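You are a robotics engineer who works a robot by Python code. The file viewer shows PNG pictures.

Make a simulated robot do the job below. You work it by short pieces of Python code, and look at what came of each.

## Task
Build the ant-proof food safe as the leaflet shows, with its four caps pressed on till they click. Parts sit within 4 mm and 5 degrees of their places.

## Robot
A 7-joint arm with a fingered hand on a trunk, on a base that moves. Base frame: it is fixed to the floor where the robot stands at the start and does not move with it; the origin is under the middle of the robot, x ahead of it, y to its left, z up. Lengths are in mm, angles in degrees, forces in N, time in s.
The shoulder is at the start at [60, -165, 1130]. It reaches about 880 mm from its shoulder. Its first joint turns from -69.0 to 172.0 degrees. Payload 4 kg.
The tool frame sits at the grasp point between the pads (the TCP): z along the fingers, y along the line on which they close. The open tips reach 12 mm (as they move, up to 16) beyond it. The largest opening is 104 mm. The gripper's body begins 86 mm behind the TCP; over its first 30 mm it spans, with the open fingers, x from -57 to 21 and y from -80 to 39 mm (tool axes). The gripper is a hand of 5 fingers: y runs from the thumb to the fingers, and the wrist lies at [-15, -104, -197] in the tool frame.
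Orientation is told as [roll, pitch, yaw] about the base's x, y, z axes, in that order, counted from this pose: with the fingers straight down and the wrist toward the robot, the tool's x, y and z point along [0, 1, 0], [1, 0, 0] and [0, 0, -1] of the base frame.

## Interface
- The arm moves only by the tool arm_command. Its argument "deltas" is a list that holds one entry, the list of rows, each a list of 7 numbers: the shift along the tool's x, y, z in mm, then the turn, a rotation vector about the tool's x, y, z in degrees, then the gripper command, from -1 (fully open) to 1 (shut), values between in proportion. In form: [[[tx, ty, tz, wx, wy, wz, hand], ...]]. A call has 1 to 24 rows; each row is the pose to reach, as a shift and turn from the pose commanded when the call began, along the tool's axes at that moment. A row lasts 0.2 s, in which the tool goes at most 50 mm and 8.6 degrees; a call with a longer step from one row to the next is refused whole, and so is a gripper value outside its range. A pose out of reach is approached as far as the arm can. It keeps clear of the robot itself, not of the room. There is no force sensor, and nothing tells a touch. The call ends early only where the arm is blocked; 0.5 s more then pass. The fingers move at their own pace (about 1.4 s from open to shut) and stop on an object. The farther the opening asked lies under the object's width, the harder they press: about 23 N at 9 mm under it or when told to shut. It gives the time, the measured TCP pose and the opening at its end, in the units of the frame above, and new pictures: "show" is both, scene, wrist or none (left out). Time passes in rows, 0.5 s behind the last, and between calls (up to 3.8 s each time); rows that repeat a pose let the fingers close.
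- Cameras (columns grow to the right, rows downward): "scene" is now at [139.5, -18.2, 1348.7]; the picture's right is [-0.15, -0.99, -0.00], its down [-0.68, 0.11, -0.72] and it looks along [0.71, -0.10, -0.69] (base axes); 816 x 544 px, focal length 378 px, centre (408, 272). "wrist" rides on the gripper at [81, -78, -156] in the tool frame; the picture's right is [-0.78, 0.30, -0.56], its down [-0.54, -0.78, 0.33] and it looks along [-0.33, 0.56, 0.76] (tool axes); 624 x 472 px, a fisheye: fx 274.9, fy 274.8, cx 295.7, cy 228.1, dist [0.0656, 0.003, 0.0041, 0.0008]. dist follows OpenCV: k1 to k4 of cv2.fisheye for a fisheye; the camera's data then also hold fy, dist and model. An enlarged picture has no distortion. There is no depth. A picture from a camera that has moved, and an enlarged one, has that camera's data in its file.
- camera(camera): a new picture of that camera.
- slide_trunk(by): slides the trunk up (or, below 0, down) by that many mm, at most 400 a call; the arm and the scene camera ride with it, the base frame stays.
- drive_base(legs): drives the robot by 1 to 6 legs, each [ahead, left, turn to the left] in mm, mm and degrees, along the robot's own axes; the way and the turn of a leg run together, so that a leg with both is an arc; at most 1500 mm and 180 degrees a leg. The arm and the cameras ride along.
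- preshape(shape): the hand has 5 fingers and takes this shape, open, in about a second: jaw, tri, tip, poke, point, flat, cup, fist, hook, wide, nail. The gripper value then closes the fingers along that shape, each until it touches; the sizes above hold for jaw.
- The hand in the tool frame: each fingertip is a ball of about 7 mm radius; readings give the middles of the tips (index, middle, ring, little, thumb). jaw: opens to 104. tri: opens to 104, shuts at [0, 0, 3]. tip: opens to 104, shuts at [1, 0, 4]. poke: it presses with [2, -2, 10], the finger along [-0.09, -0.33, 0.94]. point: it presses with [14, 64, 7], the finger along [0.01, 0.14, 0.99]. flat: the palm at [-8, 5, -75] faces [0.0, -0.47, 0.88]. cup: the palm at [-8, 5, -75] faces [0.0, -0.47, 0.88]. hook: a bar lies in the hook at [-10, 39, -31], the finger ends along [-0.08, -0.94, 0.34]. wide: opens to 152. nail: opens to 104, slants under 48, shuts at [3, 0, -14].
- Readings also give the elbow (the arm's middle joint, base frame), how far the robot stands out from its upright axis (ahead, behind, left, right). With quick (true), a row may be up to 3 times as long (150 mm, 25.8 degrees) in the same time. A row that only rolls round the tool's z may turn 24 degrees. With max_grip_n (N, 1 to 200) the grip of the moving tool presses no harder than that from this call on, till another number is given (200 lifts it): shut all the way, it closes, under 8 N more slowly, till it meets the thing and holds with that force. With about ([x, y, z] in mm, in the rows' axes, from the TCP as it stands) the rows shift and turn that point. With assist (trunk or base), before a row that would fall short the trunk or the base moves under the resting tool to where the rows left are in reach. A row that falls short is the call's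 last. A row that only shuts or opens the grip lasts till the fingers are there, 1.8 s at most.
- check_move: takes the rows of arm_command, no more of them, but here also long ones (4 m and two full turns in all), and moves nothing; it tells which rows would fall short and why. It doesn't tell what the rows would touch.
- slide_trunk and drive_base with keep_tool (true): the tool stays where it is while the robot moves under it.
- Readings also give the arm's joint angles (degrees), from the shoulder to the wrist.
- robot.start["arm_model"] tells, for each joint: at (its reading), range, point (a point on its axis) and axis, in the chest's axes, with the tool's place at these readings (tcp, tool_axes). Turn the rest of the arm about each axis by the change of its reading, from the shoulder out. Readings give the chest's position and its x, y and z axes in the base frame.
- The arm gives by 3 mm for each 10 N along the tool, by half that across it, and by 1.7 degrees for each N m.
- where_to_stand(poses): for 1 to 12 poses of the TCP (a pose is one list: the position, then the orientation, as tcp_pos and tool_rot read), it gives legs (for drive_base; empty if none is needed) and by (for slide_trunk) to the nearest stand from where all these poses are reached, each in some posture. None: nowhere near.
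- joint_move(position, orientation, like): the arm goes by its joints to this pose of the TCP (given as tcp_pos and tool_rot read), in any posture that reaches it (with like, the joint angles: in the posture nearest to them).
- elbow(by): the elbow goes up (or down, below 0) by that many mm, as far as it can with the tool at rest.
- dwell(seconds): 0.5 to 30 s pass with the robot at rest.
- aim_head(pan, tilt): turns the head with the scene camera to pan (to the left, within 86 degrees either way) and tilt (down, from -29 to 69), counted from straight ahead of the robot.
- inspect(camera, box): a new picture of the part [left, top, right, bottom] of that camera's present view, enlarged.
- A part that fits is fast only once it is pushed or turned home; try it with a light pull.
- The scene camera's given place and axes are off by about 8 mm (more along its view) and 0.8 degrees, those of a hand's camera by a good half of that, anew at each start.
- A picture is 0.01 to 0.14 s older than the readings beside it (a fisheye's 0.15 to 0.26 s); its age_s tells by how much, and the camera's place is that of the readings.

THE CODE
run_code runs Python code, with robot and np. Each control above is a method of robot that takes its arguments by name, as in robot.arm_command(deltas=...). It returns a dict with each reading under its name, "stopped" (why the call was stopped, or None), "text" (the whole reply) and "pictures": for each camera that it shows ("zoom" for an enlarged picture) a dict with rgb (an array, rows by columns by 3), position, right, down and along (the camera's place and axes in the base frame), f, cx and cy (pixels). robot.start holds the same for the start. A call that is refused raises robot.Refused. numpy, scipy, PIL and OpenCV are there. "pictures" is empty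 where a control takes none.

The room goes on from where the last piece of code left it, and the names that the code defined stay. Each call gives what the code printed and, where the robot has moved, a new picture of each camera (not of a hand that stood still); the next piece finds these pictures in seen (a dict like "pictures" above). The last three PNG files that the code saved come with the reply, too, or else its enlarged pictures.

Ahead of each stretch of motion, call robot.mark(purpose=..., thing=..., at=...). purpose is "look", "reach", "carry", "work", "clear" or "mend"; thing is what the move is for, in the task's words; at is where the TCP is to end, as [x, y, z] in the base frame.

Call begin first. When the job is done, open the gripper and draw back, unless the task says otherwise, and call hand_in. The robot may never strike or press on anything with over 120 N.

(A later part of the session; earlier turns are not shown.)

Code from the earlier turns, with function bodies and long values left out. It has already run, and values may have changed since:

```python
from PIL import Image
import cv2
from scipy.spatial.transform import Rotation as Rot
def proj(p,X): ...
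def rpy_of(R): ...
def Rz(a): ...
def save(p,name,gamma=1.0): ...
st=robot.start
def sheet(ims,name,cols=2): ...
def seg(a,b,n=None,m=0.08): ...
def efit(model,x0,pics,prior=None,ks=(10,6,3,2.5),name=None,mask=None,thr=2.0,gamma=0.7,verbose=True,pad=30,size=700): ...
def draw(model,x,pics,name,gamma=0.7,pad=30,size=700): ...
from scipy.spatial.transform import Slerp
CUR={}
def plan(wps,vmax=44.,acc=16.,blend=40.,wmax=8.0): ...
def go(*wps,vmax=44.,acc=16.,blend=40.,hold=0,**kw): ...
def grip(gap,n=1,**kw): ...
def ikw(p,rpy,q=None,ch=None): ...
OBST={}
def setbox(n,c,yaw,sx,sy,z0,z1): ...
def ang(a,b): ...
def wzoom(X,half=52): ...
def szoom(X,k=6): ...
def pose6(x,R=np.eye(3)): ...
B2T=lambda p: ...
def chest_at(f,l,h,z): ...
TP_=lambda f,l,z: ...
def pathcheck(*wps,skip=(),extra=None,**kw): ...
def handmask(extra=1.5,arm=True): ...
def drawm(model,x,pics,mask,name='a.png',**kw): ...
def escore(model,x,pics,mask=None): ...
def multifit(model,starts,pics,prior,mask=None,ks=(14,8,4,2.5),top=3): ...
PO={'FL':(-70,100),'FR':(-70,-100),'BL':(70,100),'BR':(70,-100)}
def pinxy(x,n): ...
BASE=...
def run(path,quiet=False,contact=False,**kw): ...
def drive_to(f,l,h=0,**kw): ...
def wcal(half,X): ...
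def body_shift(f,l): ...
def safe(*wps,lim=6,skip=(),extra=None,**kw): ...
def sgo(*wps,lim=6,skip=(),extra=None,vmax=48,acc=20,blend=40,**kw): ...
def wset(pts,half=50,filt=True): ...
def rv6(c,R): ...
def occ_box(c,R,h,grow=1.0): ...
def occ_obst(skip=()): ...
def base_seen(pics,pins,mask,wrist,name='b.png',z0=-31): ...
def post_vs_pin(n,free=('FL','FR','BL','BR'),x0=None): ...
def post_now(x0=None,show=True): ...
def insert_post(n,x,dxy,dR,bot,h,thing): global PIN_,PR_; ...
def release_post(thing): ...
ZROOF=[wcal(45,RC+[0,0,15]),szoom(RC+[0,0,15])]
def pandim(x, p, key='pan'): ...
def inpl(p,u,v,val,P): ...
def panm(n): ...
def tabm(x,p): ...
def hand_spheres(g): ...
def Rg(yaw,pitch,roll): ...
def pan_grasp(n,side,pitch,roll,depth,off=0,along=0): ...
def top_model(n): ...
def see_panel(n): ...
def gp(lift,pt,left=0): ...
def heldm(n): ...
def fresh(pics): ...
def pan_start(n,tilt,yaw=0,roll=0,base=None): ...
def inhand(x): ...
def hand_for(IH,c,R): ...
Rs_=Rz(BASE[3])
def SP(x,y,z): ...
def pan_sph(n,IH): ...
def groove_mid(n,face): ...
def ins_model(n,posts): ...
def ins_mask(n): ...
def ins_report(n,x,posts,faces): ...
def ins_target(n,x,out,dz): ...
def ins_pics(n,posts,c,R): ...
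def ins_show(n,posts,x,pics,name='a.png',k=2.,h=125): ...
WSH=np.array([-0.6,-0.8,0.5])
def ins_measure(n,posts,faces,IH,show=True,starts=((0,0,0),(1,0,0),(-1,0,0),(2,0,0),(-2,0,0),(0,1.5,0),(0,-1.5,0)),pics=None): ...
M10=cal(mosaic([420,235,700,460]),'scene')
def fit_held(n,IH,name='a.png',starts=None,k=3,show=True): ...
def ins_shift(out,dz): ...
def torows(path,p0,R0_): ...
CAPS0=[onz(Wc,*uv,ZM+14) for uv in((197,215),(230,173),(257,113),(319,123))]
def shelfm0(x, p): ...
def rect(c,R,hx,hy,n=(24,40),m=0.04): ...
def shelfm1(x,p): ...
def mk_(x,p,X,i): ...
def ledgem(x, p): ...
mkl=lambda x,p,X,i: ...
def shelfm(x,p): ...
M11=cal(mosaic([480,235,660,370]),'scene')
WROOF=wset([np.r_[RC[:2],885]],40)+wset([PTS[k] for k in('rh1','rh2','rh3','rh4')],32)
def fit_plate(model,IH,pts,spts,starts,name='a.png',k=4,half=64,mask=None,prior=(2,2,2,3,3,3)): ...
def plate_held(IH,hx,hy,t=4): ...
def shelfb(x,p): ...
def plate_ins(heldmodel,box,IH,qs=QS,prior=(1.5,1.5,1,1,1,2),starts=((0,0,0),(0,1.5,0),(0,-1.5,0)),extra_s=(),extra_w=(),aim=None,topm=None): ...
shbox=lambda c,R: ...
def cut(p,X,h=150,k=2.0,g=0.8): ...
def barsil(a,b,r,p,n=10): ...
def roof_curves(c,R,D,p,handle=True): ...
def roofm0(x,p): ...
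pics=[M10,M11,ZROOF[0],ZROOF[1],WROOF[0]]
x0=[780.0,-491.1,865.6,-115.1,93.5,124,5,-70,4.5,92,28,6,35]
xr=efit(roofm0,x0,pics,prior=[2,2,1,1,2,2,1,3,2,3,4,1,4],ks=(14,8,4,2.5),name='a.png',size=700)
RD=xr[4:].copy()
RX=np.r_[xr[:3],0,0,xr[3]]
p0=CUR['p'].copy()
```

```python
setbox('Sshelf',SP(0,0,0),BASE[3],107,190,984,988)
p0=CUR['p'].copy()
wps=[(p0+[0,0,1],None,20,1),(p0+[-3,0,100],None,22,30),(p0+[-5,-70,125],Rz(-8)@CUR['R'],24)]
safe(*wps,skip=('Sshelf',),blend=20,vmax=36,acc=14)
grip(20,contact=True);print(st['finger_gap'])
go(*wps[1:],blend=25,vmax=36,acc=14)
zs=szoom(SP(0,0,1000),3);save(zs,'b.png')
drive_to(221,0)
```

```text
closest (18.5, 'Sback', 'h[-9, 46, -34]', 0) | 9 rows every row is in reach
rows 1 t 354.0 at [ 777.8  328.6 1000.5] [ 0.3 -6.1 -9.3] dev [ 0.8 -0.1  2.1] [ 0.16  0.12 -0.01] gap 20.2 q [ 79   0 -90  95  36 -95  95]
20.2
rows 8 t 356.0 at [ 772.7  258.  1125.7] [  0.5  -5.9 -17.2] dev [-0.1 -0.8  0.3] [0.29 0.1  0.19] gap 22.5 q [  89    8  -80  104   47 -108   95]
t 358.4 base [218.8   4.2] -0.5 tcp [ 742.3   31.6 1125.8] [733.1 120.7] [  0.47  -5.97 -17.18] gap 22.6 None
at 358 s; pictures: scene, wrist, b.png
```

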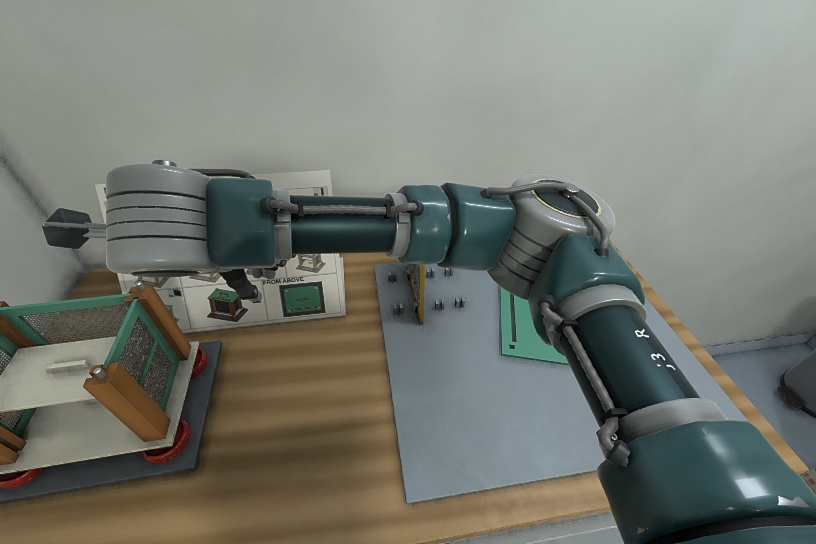

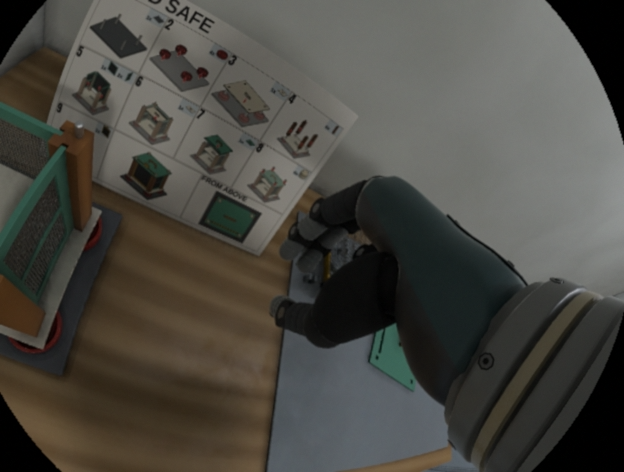

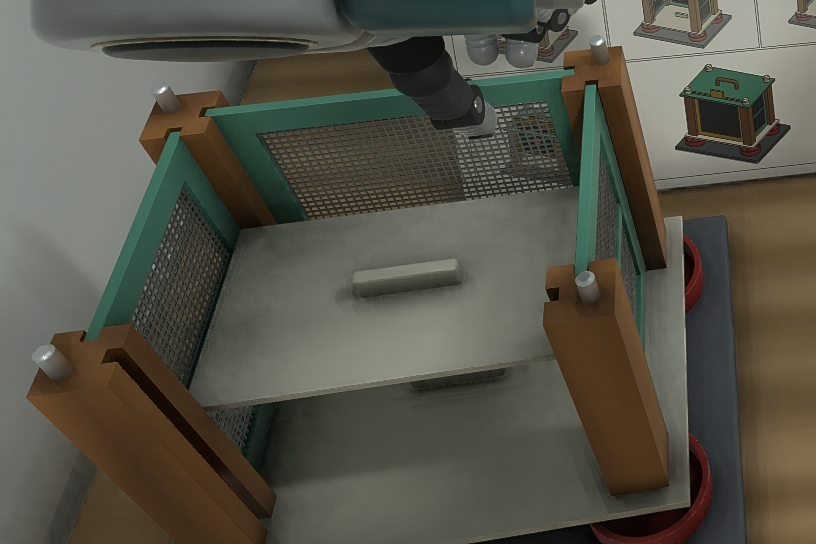

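```python
ZSAFE1=zs
OBST.pop('Sshelf',None)
mks=lambda x,p,X,i:occ_obst()(x,p,X,i)
x=efit(shelfm,np.r_[SP(0.5,0.4,988),0,0,BASE[3]],fresh([zs,szoom(SP(0,0,990),4)]),prior=[3,3,3,2,2,2],ks=(8,4,2.5),mask=mks)
print(((x[:3]-SP(0,0,0))@Rs_).round(1),x[3:].round(2))
setbox('Sshelf',SP(0,0,0),BASE[3],107,190,984,988)
RGR=Rg(RX[5]-2.5,-5,0);GR=np.r_[RX[:2],RX[2]+RD[6]-0.8]-RGR@[0,0,3.2]
wps=[(TP_(770,-200,1085),Rg(-80,-5,0),26),(GR+[0,0,95],RGR,28),(GR+[0,0,32],RGR,28,24)]
robot.mark(purpose='reach',thing='roof',at=GR.round(0).tolist())
sgo(*wps,blend=50,vmax=46,acc=18,hold=3,lim=15)
def roofm(x,p):
    c,R=pose6(x);return roof_curves(c,R,RD,p)
c,R=pose6(RX);hm=handmask(2)
zw=wset([c+R@[0,25,15],c+R@[-75,105,0],c+R@[75,105,0],c+R@[-75,-105,0]],56)
xw=multifit(roofm,[RX+[*d,0,0,0,0] for d in((0,0),(2,0),(-2,0),(0,2),(0,-2))],zw,[4,4,1,.05,.05,2],hm,ks=(16,8,4,2.5));drawm(roofm,xw,zw,hm,size=450)
xs=efit(roofm,RX,[szoom(c,3)],prior=[3,3,.3,.05,.05,2],mask=hm,ks=(6,4,2.5));print(RX.round(2))
```

```text
fit [778.47 329.55 988.88  -0.17  -0.25  -5.56] sd [0.51 0.39 0.59 0.16 0.18 0.16] n [164, 133] med 0.49 in 0.83
[ -0.1   0.7 988.9] [-0.17 -0.25 -5.56]
closest (47.1, 'roof', 'h[0, -21, 3]', 17) | 18 rows every row is in reach
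rows 21 t 363.5 at [ 780.3 -489.3  927.7] [  -0.3   -5.  -117.3] dev [0.5 1.1 1.9] [0.15 0.21 0.24] gap 25.6 q [  88   34 -117   53   74  -94  132]
[np.float64(1.17), np.float64(1.17), np.float64(1.17), np.float64(1.17), np.float64(1.17)]
fit [ 780.05 -490.57  867.57    0.02    0.1  -114.97] sd [0.06 0.05 0.11 0.05 0.04 0.03] n [12, 52, 51, 68] med 0.5 in 0.74
fit [ 779.67 -490.55  866.41    0.02    0.   -115.19] sd [0.26 0.22 0.28 0.05 0.05 0.09] n [311] med 0.26 in 0.99
[ 779.65 -490.59  866.4     0.      0.   -115.05]
at 364 s; pictures: scene, wrist, a.png
```

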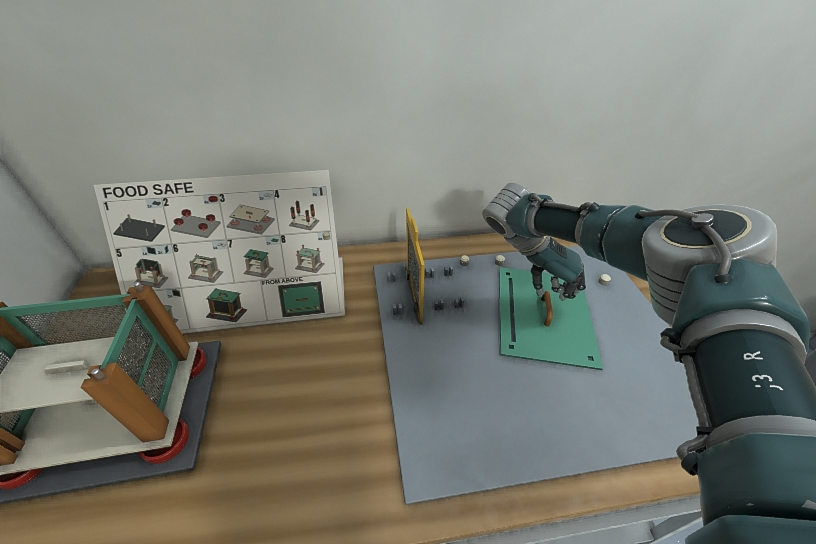

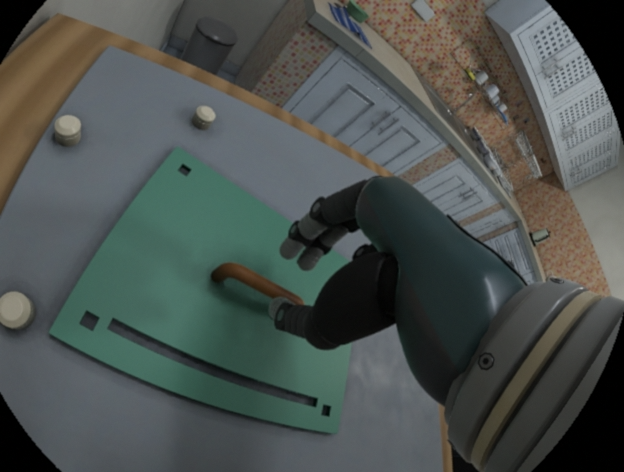

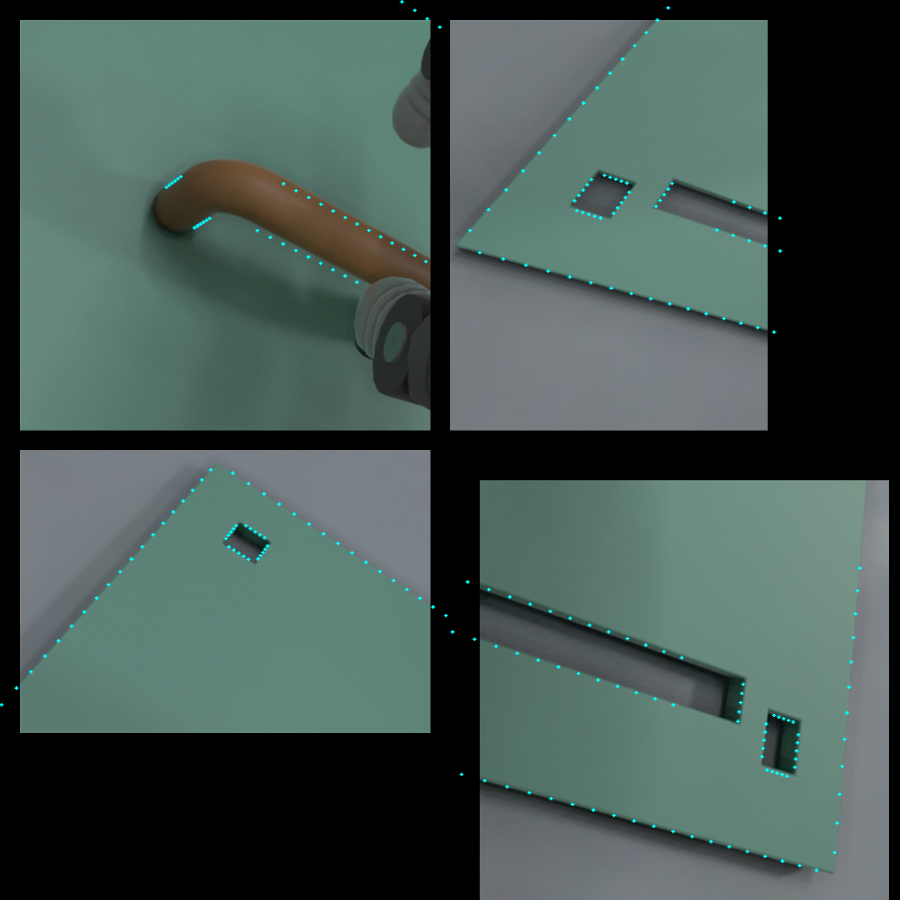

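```python
zs6=szoom(c+[0,0,20],6);zw0=wcal(50,c+R@[0,5,22])
def barm(x,p):
    cc,RR=pose6(xw if p.get('isw') else xs if p.get('now') else RX)
    return barsil(cc+RR@[x[0],-20,x[1]],cc+RR@[x[0],20,x[1]],x[2],p,24)
zw0['isw']=True;zs6['now']=True
mkb=lambda x,p,X,i:hm(x,p,X,i) if i<2 else np.ones(len(X),bool)
for z0 in(25,28,30):xb_=efit(barm,[0,z0,5.8],[zs6,zw0],prior=[2,5,1],ks=(14,8,4,2.5),mask=mkb)
draw(barm,xb_,[zs6,zw0,ZROOF[0],WROOF[0]],'a.png',0.8,60,500)
for P in([M10,M11,ZROOF[0]],[M10,M11,WROOF[0]]):
    for z0 in(25,28):efit(barm,[0,z0,5.8],P,prior=[2,5,1],ks=(14,8,4,2.5))
print(CUR['pm']-CUR['p'],np.array(st['tcp_pos'])-CUR['p'])
```

```text
fit [-0.5  28.53  5.78] sd [0.42 0.9  0.05] n [48, 38] med 0.23 in 1.0
fit [-0.6  28.75  5.78] sd [0.42 0.9  0.05] n [48, 38] med 0.26 in 1.0
fit [-0.65 28.87  5.78] sd [0.42 0.9  0.05] n [48, 37] med 0.26 in 1.0
fit [ 0.46 25.73  5.78] sd [0.06 0.12 0.05] n [48, 48, 48] med 0.22 in 0.93
fit [ 0.46 25.73  5.78] sd [0.06 0.12 0.05] n [48, 48, 48] med 0.22 in 0.93
fit [ 0.49 25.63  5.82] sd [0.06 0.08 0.04] n [48, 48, 48] med 0.25 in 1.0
fit [ 0.49 25.64  5.82] sd [0.06 0.08 0.04] n [48, 48, 48] med 0.24 in 1.0
[0.009 0.019 0.034] [-0.154 -0.813 -1.537]
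at 364 s; pictures: a.png
```

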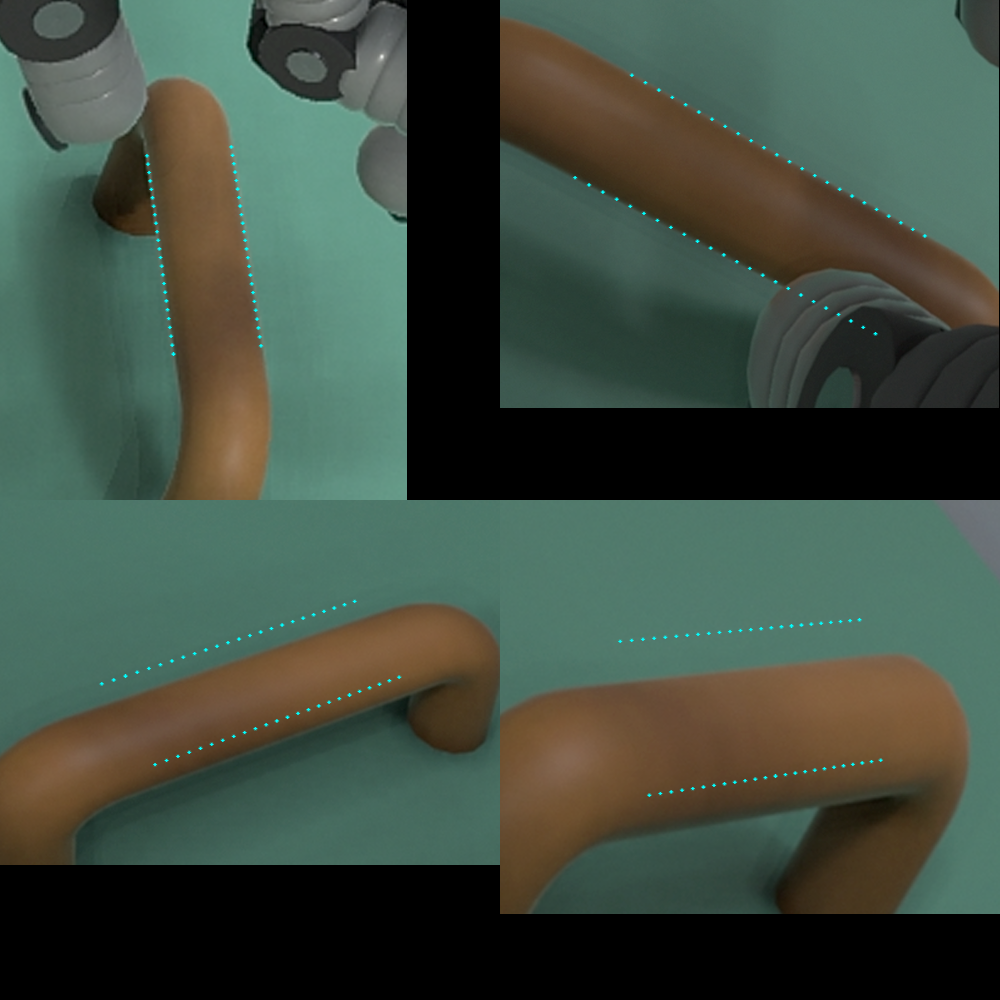

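```python
def handlem(x,p):
    cc=np.array([x[0],x[1],RX[2]]);RR=Rz(RX[5]+x[5]);L=barsil(cc+RR@[0,-20,x[2]],cc+RR@[0,20,x[2]],x[3],p,24)
    for b in(-1,1):
        f=cc+RR@[0,b*x[4],0];L+=barsil(f+[0,0,2],f+[0,0,11],x[3],p,6);v=p['position']-f;a=np.arctan2(v[1],v[0])+np.linspace(-1.3,1.3,14)
        L.append(f+x[3]*np.c_[np.cos(a),np.sin(a),0*a])
    return L
def mkh(x,p,X,i):
    cc=np.array([x[0],x[1],RX[2]]);RR=Rz(RX[5]+x[5]);ok=np.ones(len(X),bool)
    ok[48:]=occ_box(cc+[0,0,x[2]-2],RR,[6,40,8],0.5)(x,p,X[48:],i)
    return ok&hm(x,p,X,i) if p.get('isw') or p.get('now') else ok
ims=[]
for i,P in enumerate([ZROOF[0],WROOF[0],zw0,zs6,M11,M10]):
    x=multifit(handlem,[[RX[0]+dx,RX[1]+dy,z,5.8,35,0] for z in(25,27.5) for dx,dy in((0,0),(1,1),(-1,-1))],[P],[2,2,3,.3,1,.3],mkh,ks=(10,6,4,2.5))
    if i<3:
        drawm(handlem,x,[P],mkh,name='h%d.png'%i,size=600)
```

```text
[np.float64(4.83), np.float64(4.83), np.float64(4.83), np.float64(4.83), np.float64(4.83), np.float64(3.56)]
fit [ 779.33 -490.94   25.73    5.79   34.97    0.08] sd [0.17 0.12 0.32 0.07 0.13 0.16] n [91] med 0.26 in 0.92
[np.float64(4.94), np.float64(4.94), np.float64(4.94), np.float64(4.94), np.float64(4.94), np.float64(3.33)]
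fit [ 778.6  -490.63   25.63    5.81   34.94    0.08] sd [0.18 0.09 0.15 0.05 0.15 0.14] n [94] med 0.21 in 0.99
[np.float64(4.81), np.float64(4.81), np.float64(4.8), np.float64(2.78), np.float64(2.58), np.float64(2.54)]
fit [ 779.5  -491.33   26.83    5.89   35.04    0.1 ] sd [0.82 0.41 0.36 0.04 0.89 0.2 ] n [63] med 0.25 in 0.97
[np.float64(4.96), np.float64(4.96), np.float64(4.96), np.float64(4.96), np.float64(4.95), np.float64(4.95)]
fit [ 779.56 -490.76   26.54    5.75   34.97    0.1 ] sd [0.27 0.22 0.57 0.09 0.29 0.19] n [85] med 0.16 in 1.0
[np.float64(4.92), np.float64(4.92), np.float64(4.92), np.float64(4.92), np.float64(4.92), np.float64(4.92)]
fit [ 779.78 -490.72   26.4     5.8    34.92    0.06] sd [0.22 0.23 0.42 0.09 0.25 0.19] n [90] med 0.24 in 0.99
[np.float64(4.96), np.float64(4.96), np.float64(4.96), np.float64(4.95), np.float64(4.95), np.float64(4.95)]
fit [ 779.57 -490.82   26.79    5.74   34.94    0.06] sd [0.3  0.22 0.76 0.09 0.32 0.18] n [86] med 0.22 in 1.0
at 364 s; pictures: h0.png, h1.png, h2.png
```

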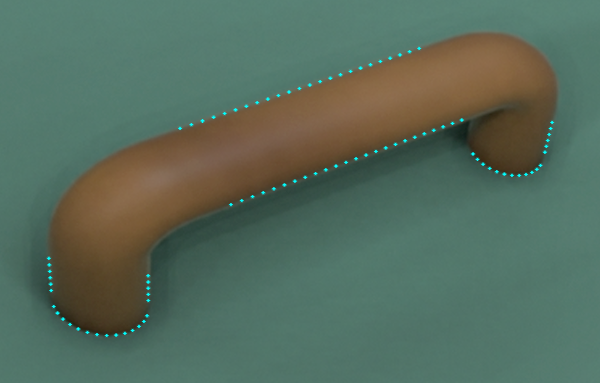

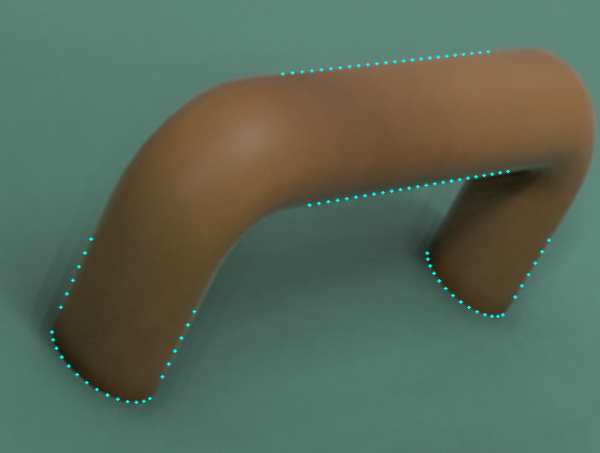

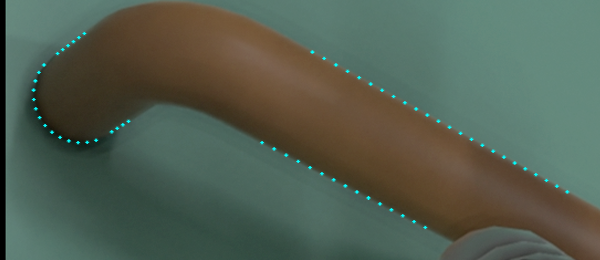

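```python
RD[6]=26.1;RD[7]=5.8
WCAP2=wset(CAPS0[1:],24)
GR=np.r_[(RX[:2]+xw[:2])/2,895.4]-(RGR@[0,0.5,3.2])*[1,1,0]
go((GR,RGR,24),vmax=12,acc=7,hold=1)
grip(0,max_grip_n=15,contact=True)
print(st['fingertips'])
z=wzoom(GR,50);zs=szoom(GR,6)
sheet([z['rgb'],zs['rgb']],'a.png')
```

```text
rows 6 t 364.8 at [ 780.5 -490.6  894.1] [   0.    -4.9 -117.7] dev [ 0.6 -1.3 -2.5] [ 0.16 -0.17 -0.32] gap 24.8 q [  84   31 -118   49   75  -90  133]
rows 1 t 366.3 at [ 780.5 -490.6  894.1] [   0.    -4.9 -117.7] dev [ 0.1 -0.7 -1.1] [ 0.05 -0.11 -0.1 ] gap 9.4 q [  84   32 -118   49   75  -90  133]
[[8.7, 9.4, 3.4], [-8.9, 11.1, 2.7], [-23.3, -7.2, -60.3], [-36.6, -7.4, -65.4], [-0.2, -10.7, 3.0]]
at 366 s; pictures: scene, wrist, a.png
```

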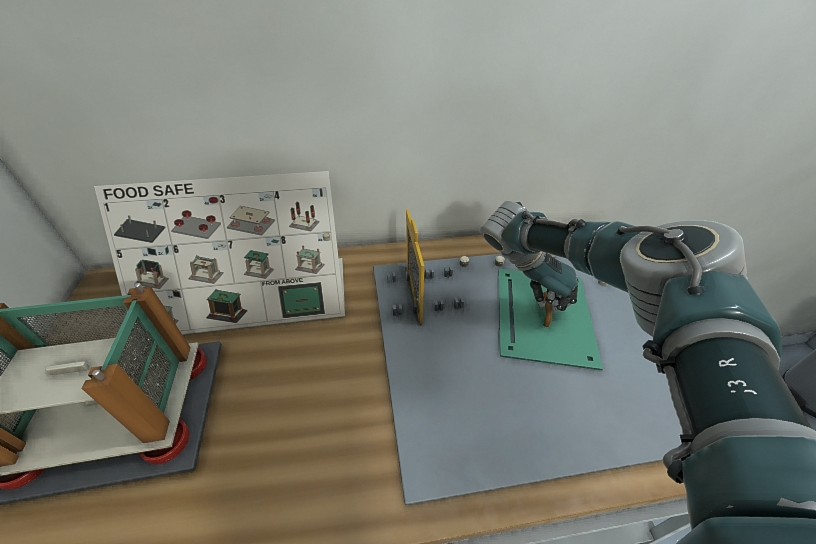

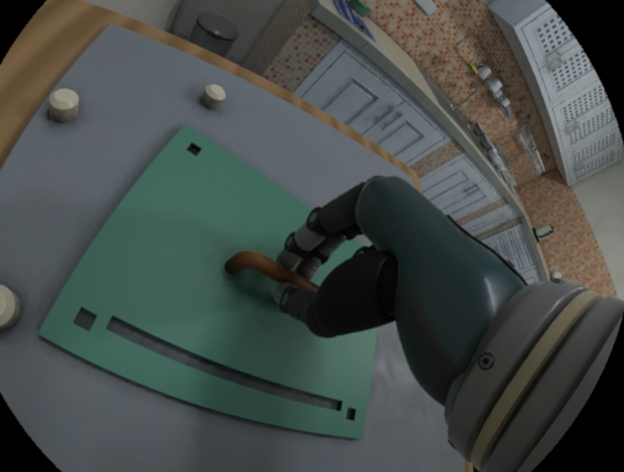

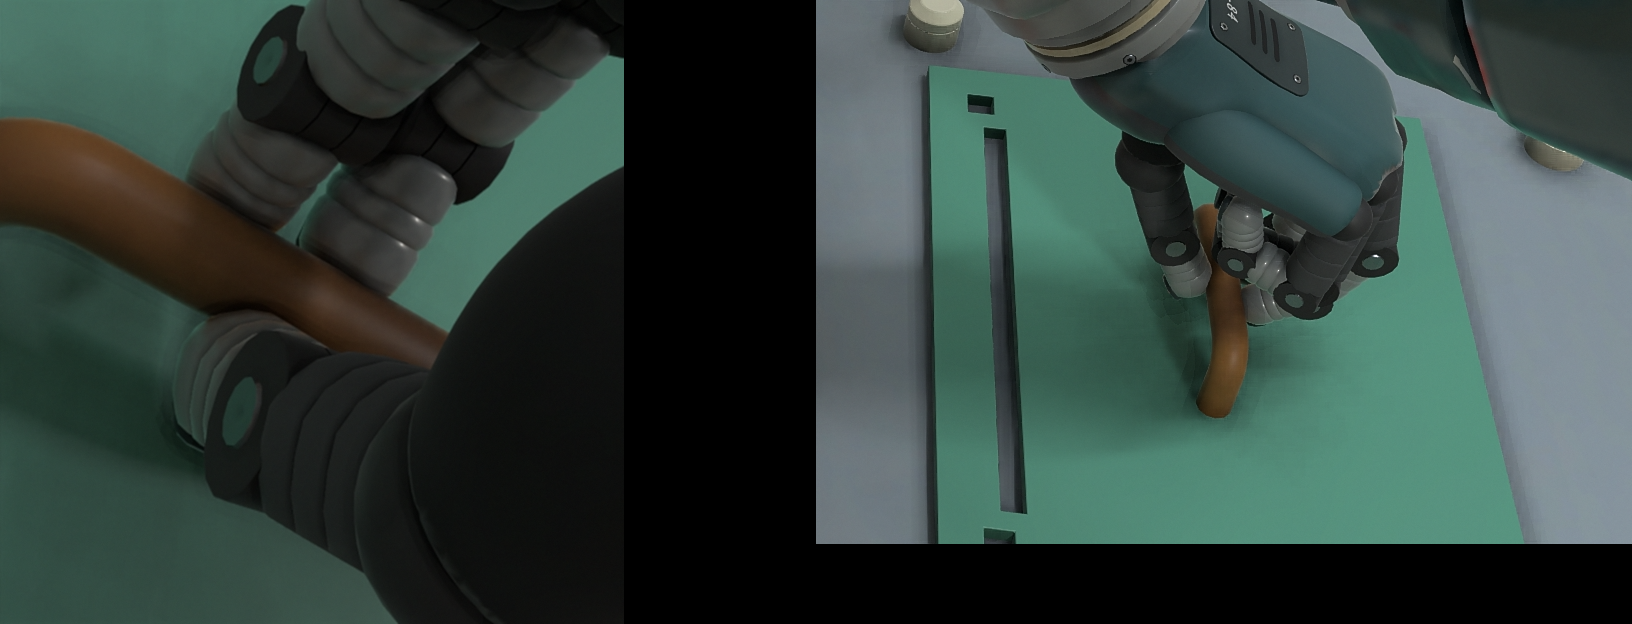

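```python
RP_=[[0,25,15],[-75,105,0],[75,105,0],[-75,-105,0]]
def roof_w(IH,starts=((0,0,0),),name='a.png',prior=(3,3,3,3,3,3),scene=False):
    c=CUR['p']+CUR['R']@IH[0];R=CUR['R']@IH[1];hm=handmask(2)
    pics=wset([c+R@q for q in RP_],56)+([szoom(c,3)] if scene else []);res=[]
    for s in starts:
        x=efit(roofm,pan_start(None,*s,base=(c,R)),pics,prior=prior,ks=(24,12,6,2.5),mask=hm,verbose=False);res.append((escore(roofm,x,pics,hm),x))
    res.sort(key=lambda r:-r[0]);print([round(float(r[0]),2) for r in res])
    x=efit(roofm,res[0][1],pics,prior=prior,ks=(4,2.5),mask=hm)
    if name:drawm(roofm,x,pics,hm,name=name,size=380)
    J=inhand(x);print('bar in tool',(J[0]+J[1]@[0,0,RD[6]]).round(1),'change',(J[0]-IH[0]).round(1),Rot.from_matrix(IH[1].T@J[1]).as_rotvec(degrees=True).round(2),'world',Rot.from_matrix(pose6(x)[1]).as_euler('ZYX',degrees=True).round(2))
    return x
xw=roof_w(inhand(RX),starts=[(0,0,0),(0,1,0),(0,-1,0),(0,2,0)])
```

```text
[1.14, 1.14, 1.14, 1.14]
fit [ 781.13 -490.9   866.24   -0.35   -0.5  -114.89] sd [0.07 0.05 0.1  0.21 0.07 0.03] n [20, 50, 48, 63] med 0.66 in 0.77
bar in tool [ 0.6 -0.3  1.7] change [ 1.5 -0.4  0.1] [ 0.2  -0.47  0.16] world [-114.89   -0.47    0.2 ]
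at 366 s; pictures: a.png
```

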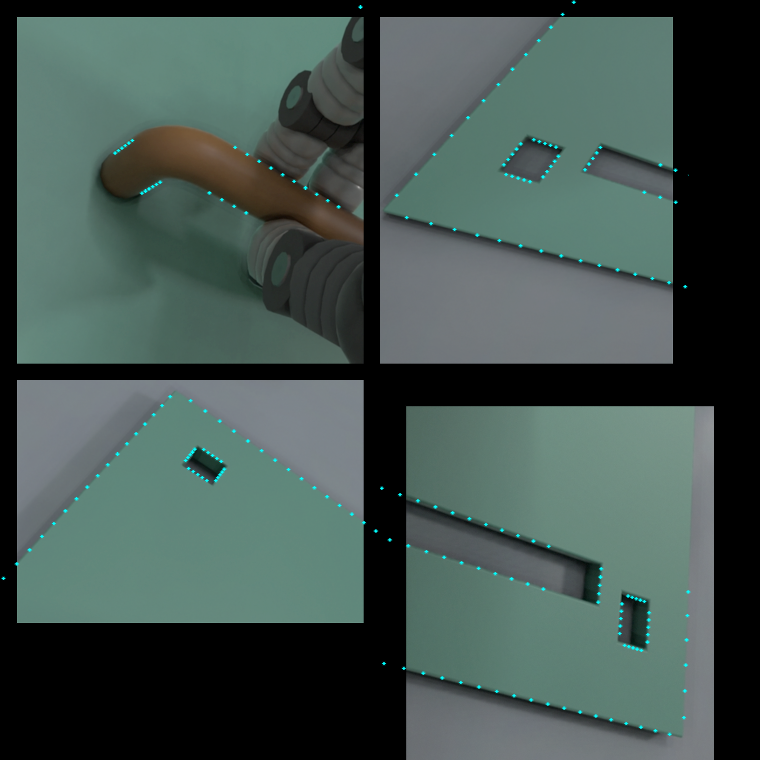

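```python
IHw=inhand(xw)
OBST.pop('roof',None)
robot.mark(purpose='carry',thing='roof',at=SP(0,0,1094).round(0).tolist())
go((CUR['p']+[-6,0,35],None,0),vmax=9,acc=3,hold=3)
print(st['fingertips'])
xw=roof_w(IHw,starts=[(a,y,b) for a in(0,) for y in(-2,0,2) for b in(-3,0,3)])
```

```text
rows 10 t 368.5 at [ 774.3 -489.9  928.9] [   0.1   -4.8 -117.8] dev [-0.5  1.6 -0.5] [ 0.08 -0.09 -0.11] gap 7.2 q [  88   35 -117   56   74  -94  134]
[[8.7, 9.4, 3.4], [-8.9, 11.1, 2.7], [-25.0, -5.1, -65.8], [-37.4, -6.0, -70.8], [-0.4, -9.8, 3.0]]
[1.12, 1.12, 1.12, 1.12, 1.12, 1.12, 0.95, 0.93, 0.85]
fit [ 775.05 -490.    900.66   -0.14    0.08 -114.72] sd [0.05 0.05 0.1  0.19 0.07 0.03] n [26, 53, 48, 67] med 0.56 in 0.9
bar in tool [ 0.7 -0.5  2.1] change [-0.  -0.3  0.4] [-0.34  0.36  0.23] world [-114.72   -0.06   -0.12]
at 369 s; pictures: scene, wrist, a.png
```

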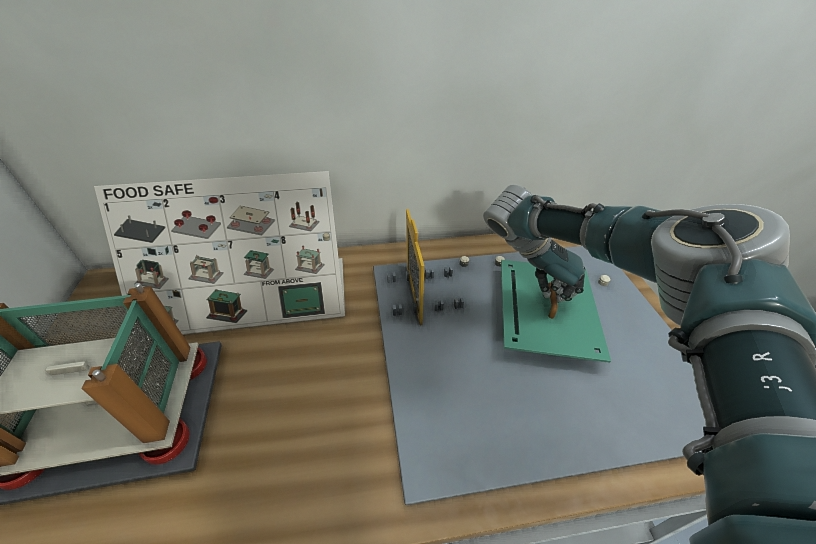

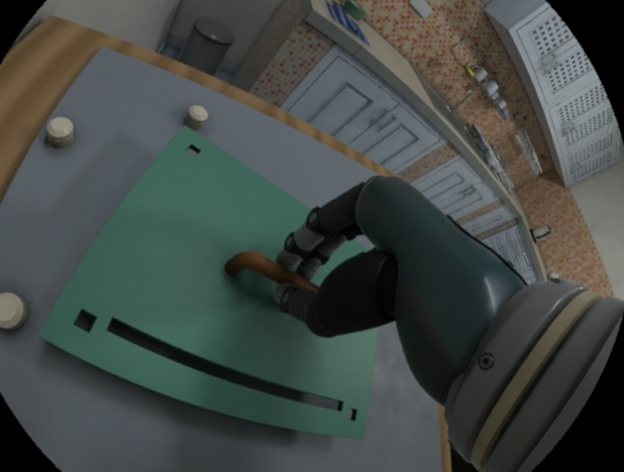

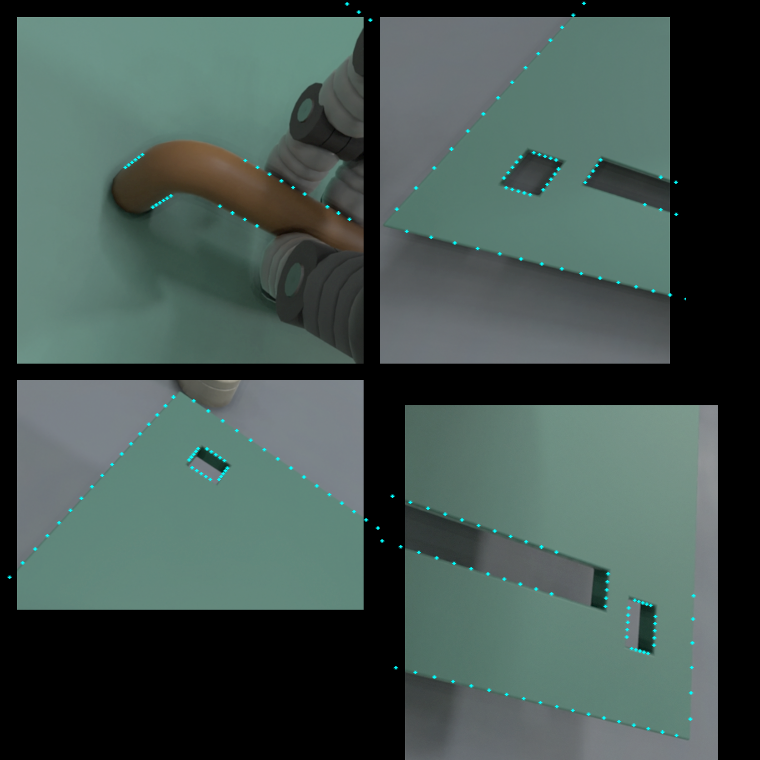

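```python
IHw=inhand(xw);IH=(IHw[0]-[1.0,0,0],IHw[1])
pH,RH=hand_for(IH,SP(0.8,0.4,1077+26+6),Rs_);print(B2T(pH),pH[2],rpy_of(RH))
STAND=(221,232);pre=pH+body_shift(*STAND)
P_=[CUR['p'],TP_(765,-365,1020),TP_(722,-215,1105),pre];Ls=np.cumsum([np.linalg.norm(P_[i+1]-P_[i]) for i in range(3)]);sl=Slerp([0,Ls[-1]],Rot.from_matrix([CUR['R'],RH]))
wps=[(P_[i+1],sl(Ls[i]).as_matrix(),0) for i in range(3)]
kw=dict(vmax=44,acc=7,blend=90);print(len(plan(wps,**kw)),Ls)
pathcheck(*wps,extra=plate_held(IH,95,125,6),**kw)
```

```text
[734.35  420.769] 1137.2364227226167 [ 0.178 -4.745 -8.597]
23 [114.101 291.792 700.79 ]
[(21.0, 'door', 'held', 7), (23.4, 'SpinFR', 'held', 20), (24.4, 'SpinBR', 'held', 21), (40.3, 'tab', 'held', 10)]
23 rows: every row is in reach
fingertips at the last pose, as now bent (base frame): [[760.0, 111.0, 1130.0], [758.0, 93.0, 1132.0], [735.0, 81.0, 1199.0], [731.0, 69.0, 1204.0], [738.0, 106.0, 1130.0]]
at 369 s; pictures: scene, wrist
```

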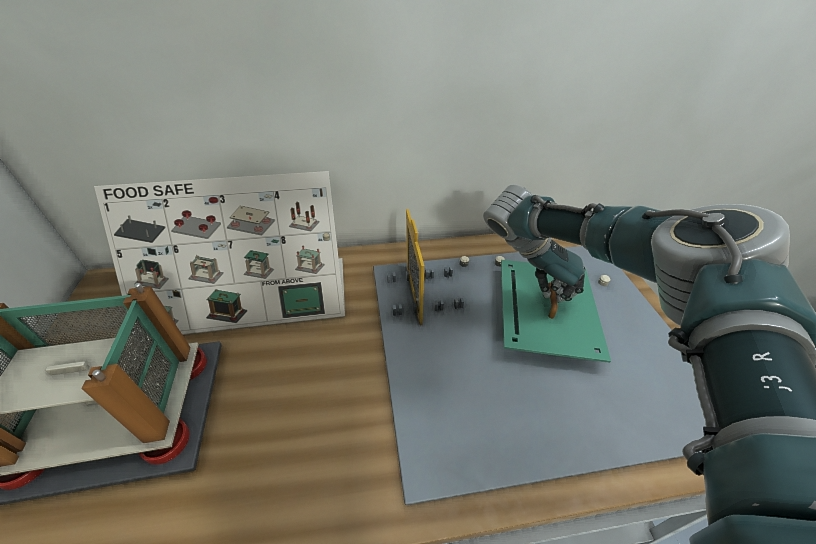

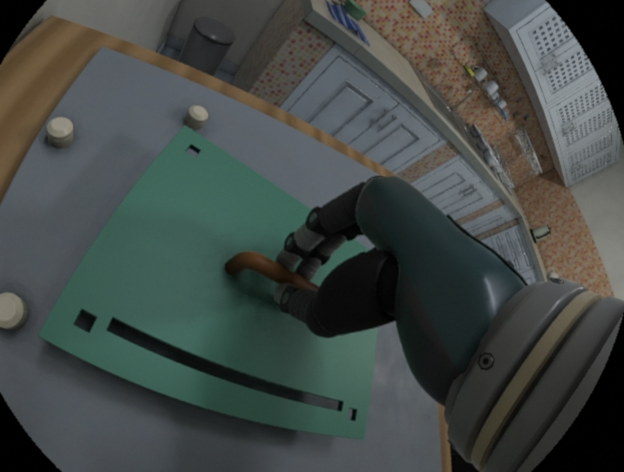

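```python
P_=[CUR['p'],TP_(762,-372,1028),TP_(715,-235,1122),pre];Ls=np.cumsum([np.linalg.norm(P_[i+1]-P_[i]) for i in range(3)]);sl=Slerp([0,Ls[-1]],Rot.from_matrix([CUR['R'],RH]))
wps=[(P_[i+1],sl(Ls[i]).as_matrix(),0) for i in range(3)];assert len(plan(wps,**kw))<=24
sgo(*wps,extra=plate_held(IH,95,125,6),lim=18,**kw)
print(st['fingertips'])
xw=roof_w(IHw,starts=[(a,y,b) for a in(0,) for y in(-3,0,3) for b in(-3,0,3)])
```

```text
closest (23.9, 'SpinFR', 'held', 21) | 24 rows every row is in reach
rows 24 t 374.2 at [ 747.8  105.6 1133.2] [-0.1 -5.  -8.3] dev [-2.2  2.5 -4.1] [-0.33 -0.2   0.23] gap 7.3 q [ 110   -2 -100   94   68  -84  100]
[[8.7, 9.4, 3.4], [-8.9, 11.1, 2.7], [-25.0, -5.1, -65.8], [-37.4, -6.0, -70.8], [-0.4, -9.8, 3.0]]
[1.13, 1.13, 1.04, 1.04, 0.9, 0.86, 0.83, 0.81, 0.67]
fit [ 747.7   106.42 1104.99   -0.09   -0.08   -5.38] sd [0.05 0.05 0.1  0.11 0.11 0.03] n [26, 52, 49, 65] med 0.43 in 0.83
bar in tool [ 0.8 -0.4  2.1] change [ 0.2 -0.1 -0. ] [ 0.22  0.14 -0.1 ] world [-5.38 -0.09 -0.08]
at 374 s; pictures: scene, wrist, a.png
```

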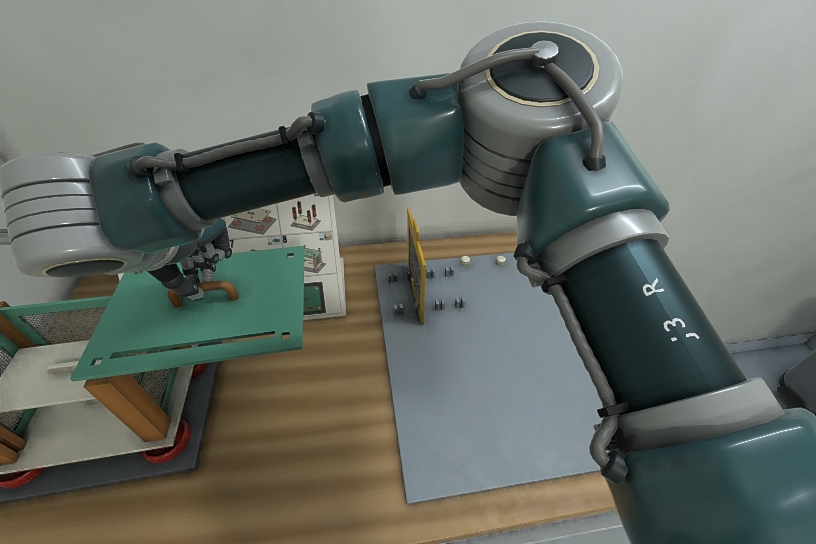

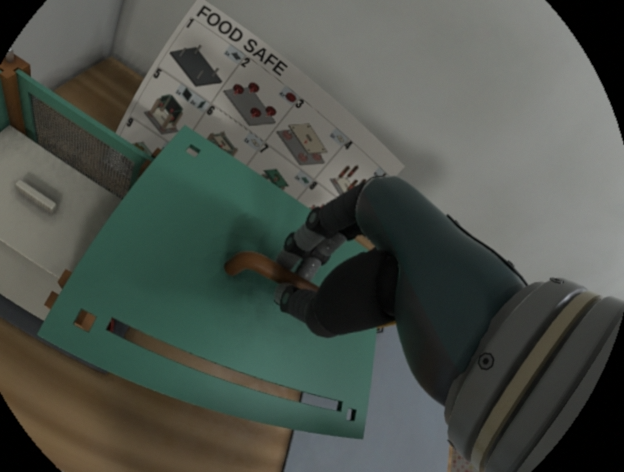

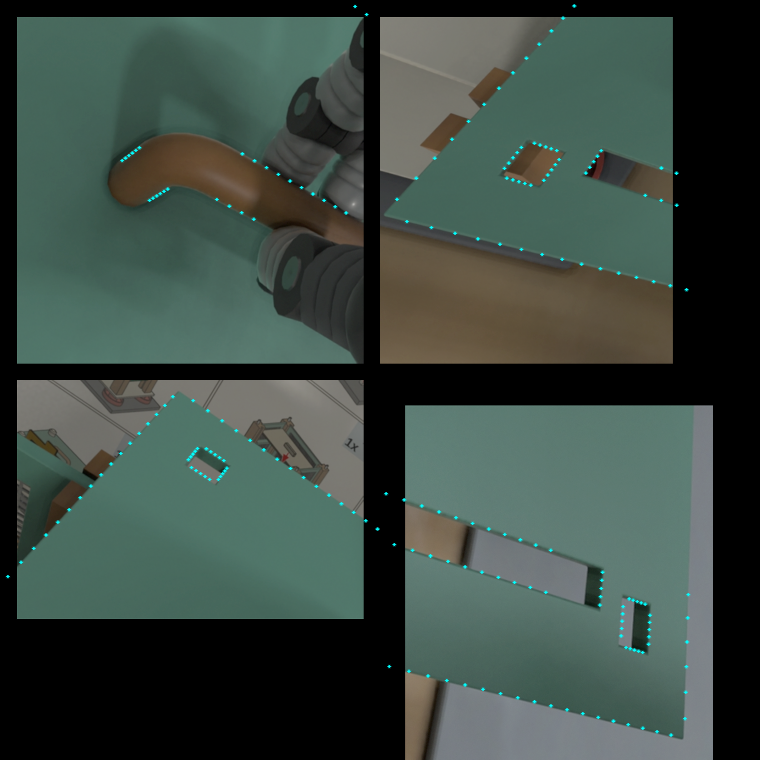

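```python
drive_to(*STAND)
p,R=hand_for(IH,SP(0.8,0.4,1077+6+6),Rs_);print((p-CUR['p']).round(1))
sgo((p+[0,0,8],R,0),(p,R,0),vmax=7,acc=4,blend=4,hold=4,extra=plate_held(IH,95,125,6),lim=2)
zs=szoom(SP(0,0,1070),3);save(zs,'b.png')
xw=roof_w(IHw,starts=[(0,0,0),(0,1.5,0),(0,-1.5,0)])
```

```text
t 375.9 base [217.1 237.1] 0.0 tcp [ 777.4  338.4 1133.2] [731.1 429.5] [-0.3  -4.97 -8.33] gap 8.2 None
[  2.2  -9.  -15.9]
closest (13.6, 'SpinBR', 'held', 4) | 5 rows every row is in reach
rows 9 t 377.8 at [ 780.5  328.3 1117.6] [ 0.1 -4.9 -8.4] dev [ 1.9 -2.4  0.8] [-0.17 -0.18  0.34] gap 8.2 q [ 109    0 -101   96   66  -83  101]
[1.17, 1.17, 1.17]
fit [ 779.66  329.   1089.49    0.24    0.72   -4.77] sd [0.04 0.05 0.1  0.11 0.12 0.02] n [26, 48, 48, 67] med 0.39 in 0.76
bar in tool [ 0.5 -0.8  1.9] change [-0.1 -0.7 -0.2] [0.29 0.83 0.56] world [-4.77  0.73  0.21]
at 378 s; pictures: scene, wrist, b.png, a.png
```

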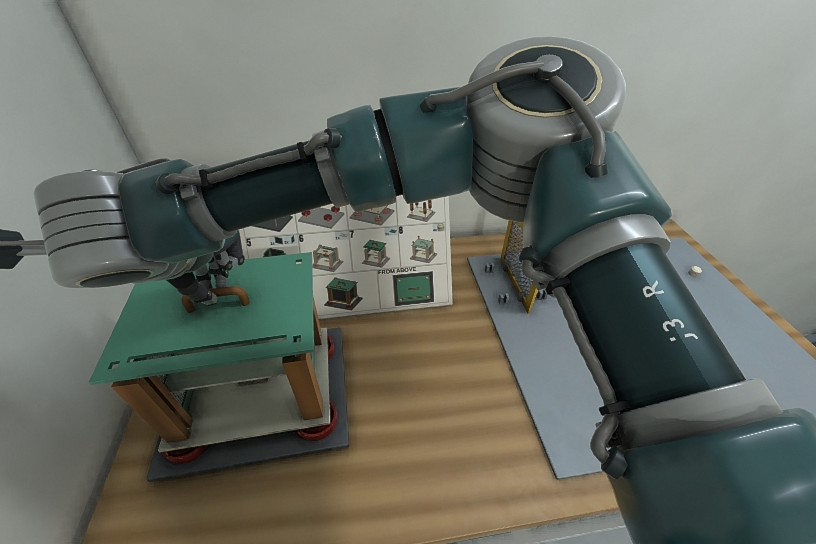

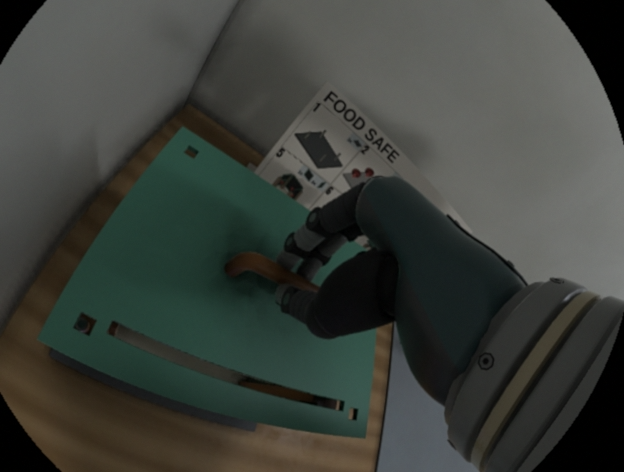

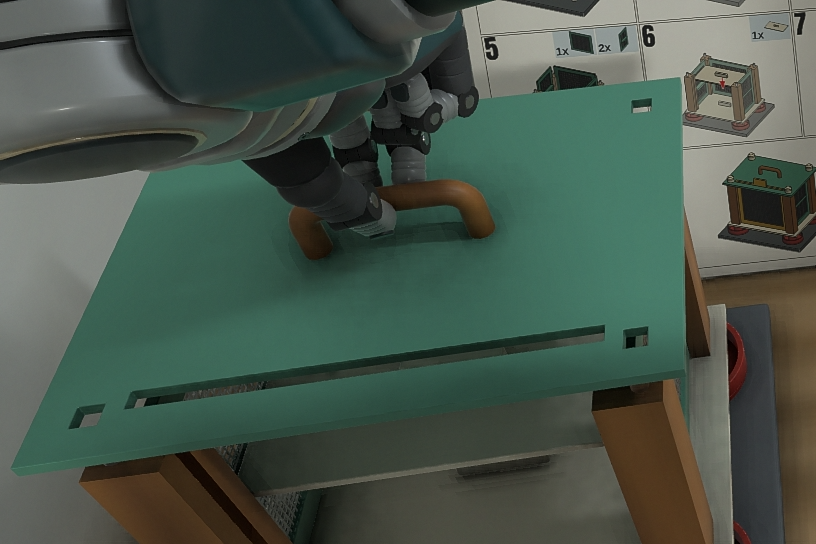

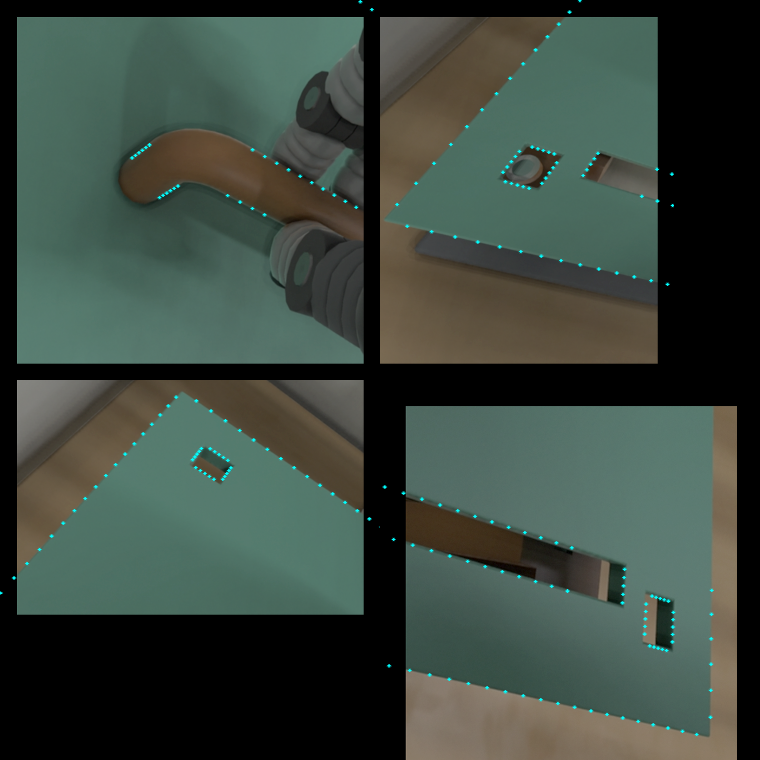

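```python
PINS={q:SP(np.sign(PO[q][0])*75+d[0],np.sign(PO[q][1])*105+d[1],1077) for q,d in dict(FL=(0.9,0.5),BL=(0.7,0.45),BR=(1.0,0.45),FR=(0.8,0.35)).items()}
def circ(c,r,n=24,R=np.eye(3),a0=0,a1=360):
    a=np.radians(np.linspace(a0,a1,n,endpoint=False));return c+r*np.c_[np.cos(a),np.sin(a),0*a]@R.T
def roof_ins(IH):
    c=CUR['p']+CUR['R']@IH[0];R=CUR['R']@IH[1];hm=handmask(2)
    sp=[szoom(c+R@q,6) for q in([-65,90,0],[-65,-90,0],[55,-85,0])]
    wp=wset([c+R@q for q in RP_],56)+wset([c+R@[-75,105,-3]],20)
    for p in wp:p['isw']=True
    def mod(x,p):
        L=roofm(x[:6],p);p['nheld']=sum(len(l) for l in L)
        if not p.get('isw'):
            for i,q in enumerate(('FL','FR')):
                o=np.r_[pinxy(BASE,q),0]+Rs_@[x[6+2*i],x[7+2*i],0];s=np.sign(PO[q][1])
                P=lambda a,b,z:o+Rs_@[a,b,0]+[0,0,z]
                L+=[seg(P(-15,-15,1060),P(-15,15,1060),n=12,m=0.1)]+[seg(P(-15,b,1057),P(-15,b,1020),n=10) for b in(-15,15)]
        return [l+x[-3:] for l in L] if p.get('isw') else L
    def mk(x,p,X,i):
        ok=hm(x,p,X,i);k=p['nheld'];cc,RR=pose6(x);ok[k:]&=occ_box(cc-RR[:,2]*3,RR,[95,125,3],0.5)(x,p,X[k:],i);return ok
    x=efit(mod,np.r_[rv6(c,R),0.9,0.5,0.8,0.35,WSH],sp+wp,prior=[2,2,2,2,2,2,1,1,1,1,1.5,1.5,1.5],mask=mk,ks=(16,8,4,2.5))
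    cc,RR=pose6(x);print('roof (safe axes)',((cc-SP(0,0,0))@Rs_).round(2),Rot.from_matrix(Rs_.T@RR).as_rotvec(degrees=True).round(2))
    for q in PINS:
        h=cc+RR@[np.sign(PO[q][0])*75,np.sign(PO[q][1])*105,-6];print(q,'pin - hole',((PINS[q]-h)@Rs_).round(2))
    z=wp[-1];im=(255*(z['rgb']/255.)**0.6).astype(np.uint8).copy()
    for X,col in((np.concatenate(mod(x,z)),(0,255,255)),(circ(PINS['FL']+x[-3:]-[0,0,1.2],4,36),(255,0,0)),(circ(PINS['FL']+x[-3:],2.8,24),(255,255,0))):
        for a in proj(z,X):
            if np.abs(a).max()<2000:cv2.circle(im,(int(round(a[0])),int(round(a[1]))),1,col,-1)
    Image.fromarray(im).save('b.png');drawm(mod,x,sp,mk,size=520)
    return x,z
xj,zpin=roof_ins(inhand(xw))
```

```text
fit [ 779.27  325.57 1090.28    0.05    0.56   -4.76    1.12    0.79    0.89    0.33    0.41    3.46   -0.77] sd [0.17 0.08 0.18 0.04 0.04 0.02 0.15 0.21 0.15 0.11 0.18 0.09 0.2 ] n [121, 135, 88, 26, 47, 48, 67, 18] med 0.47 in 0.86
roof (safe axes) [   1.1    -3.2  1090.28] [0.02 0.56 0.75]
FL pin - hole [ 1.22  4.69 -8.06]
BL pin - hole [ 1.04  2.68 -6.61]
BR pin - hole [-1.41  2.66 -6.5 ]
FR pin - hole [-1.63  4.52 -7.96]
at 378 s; pictures: b.png, a.png
```

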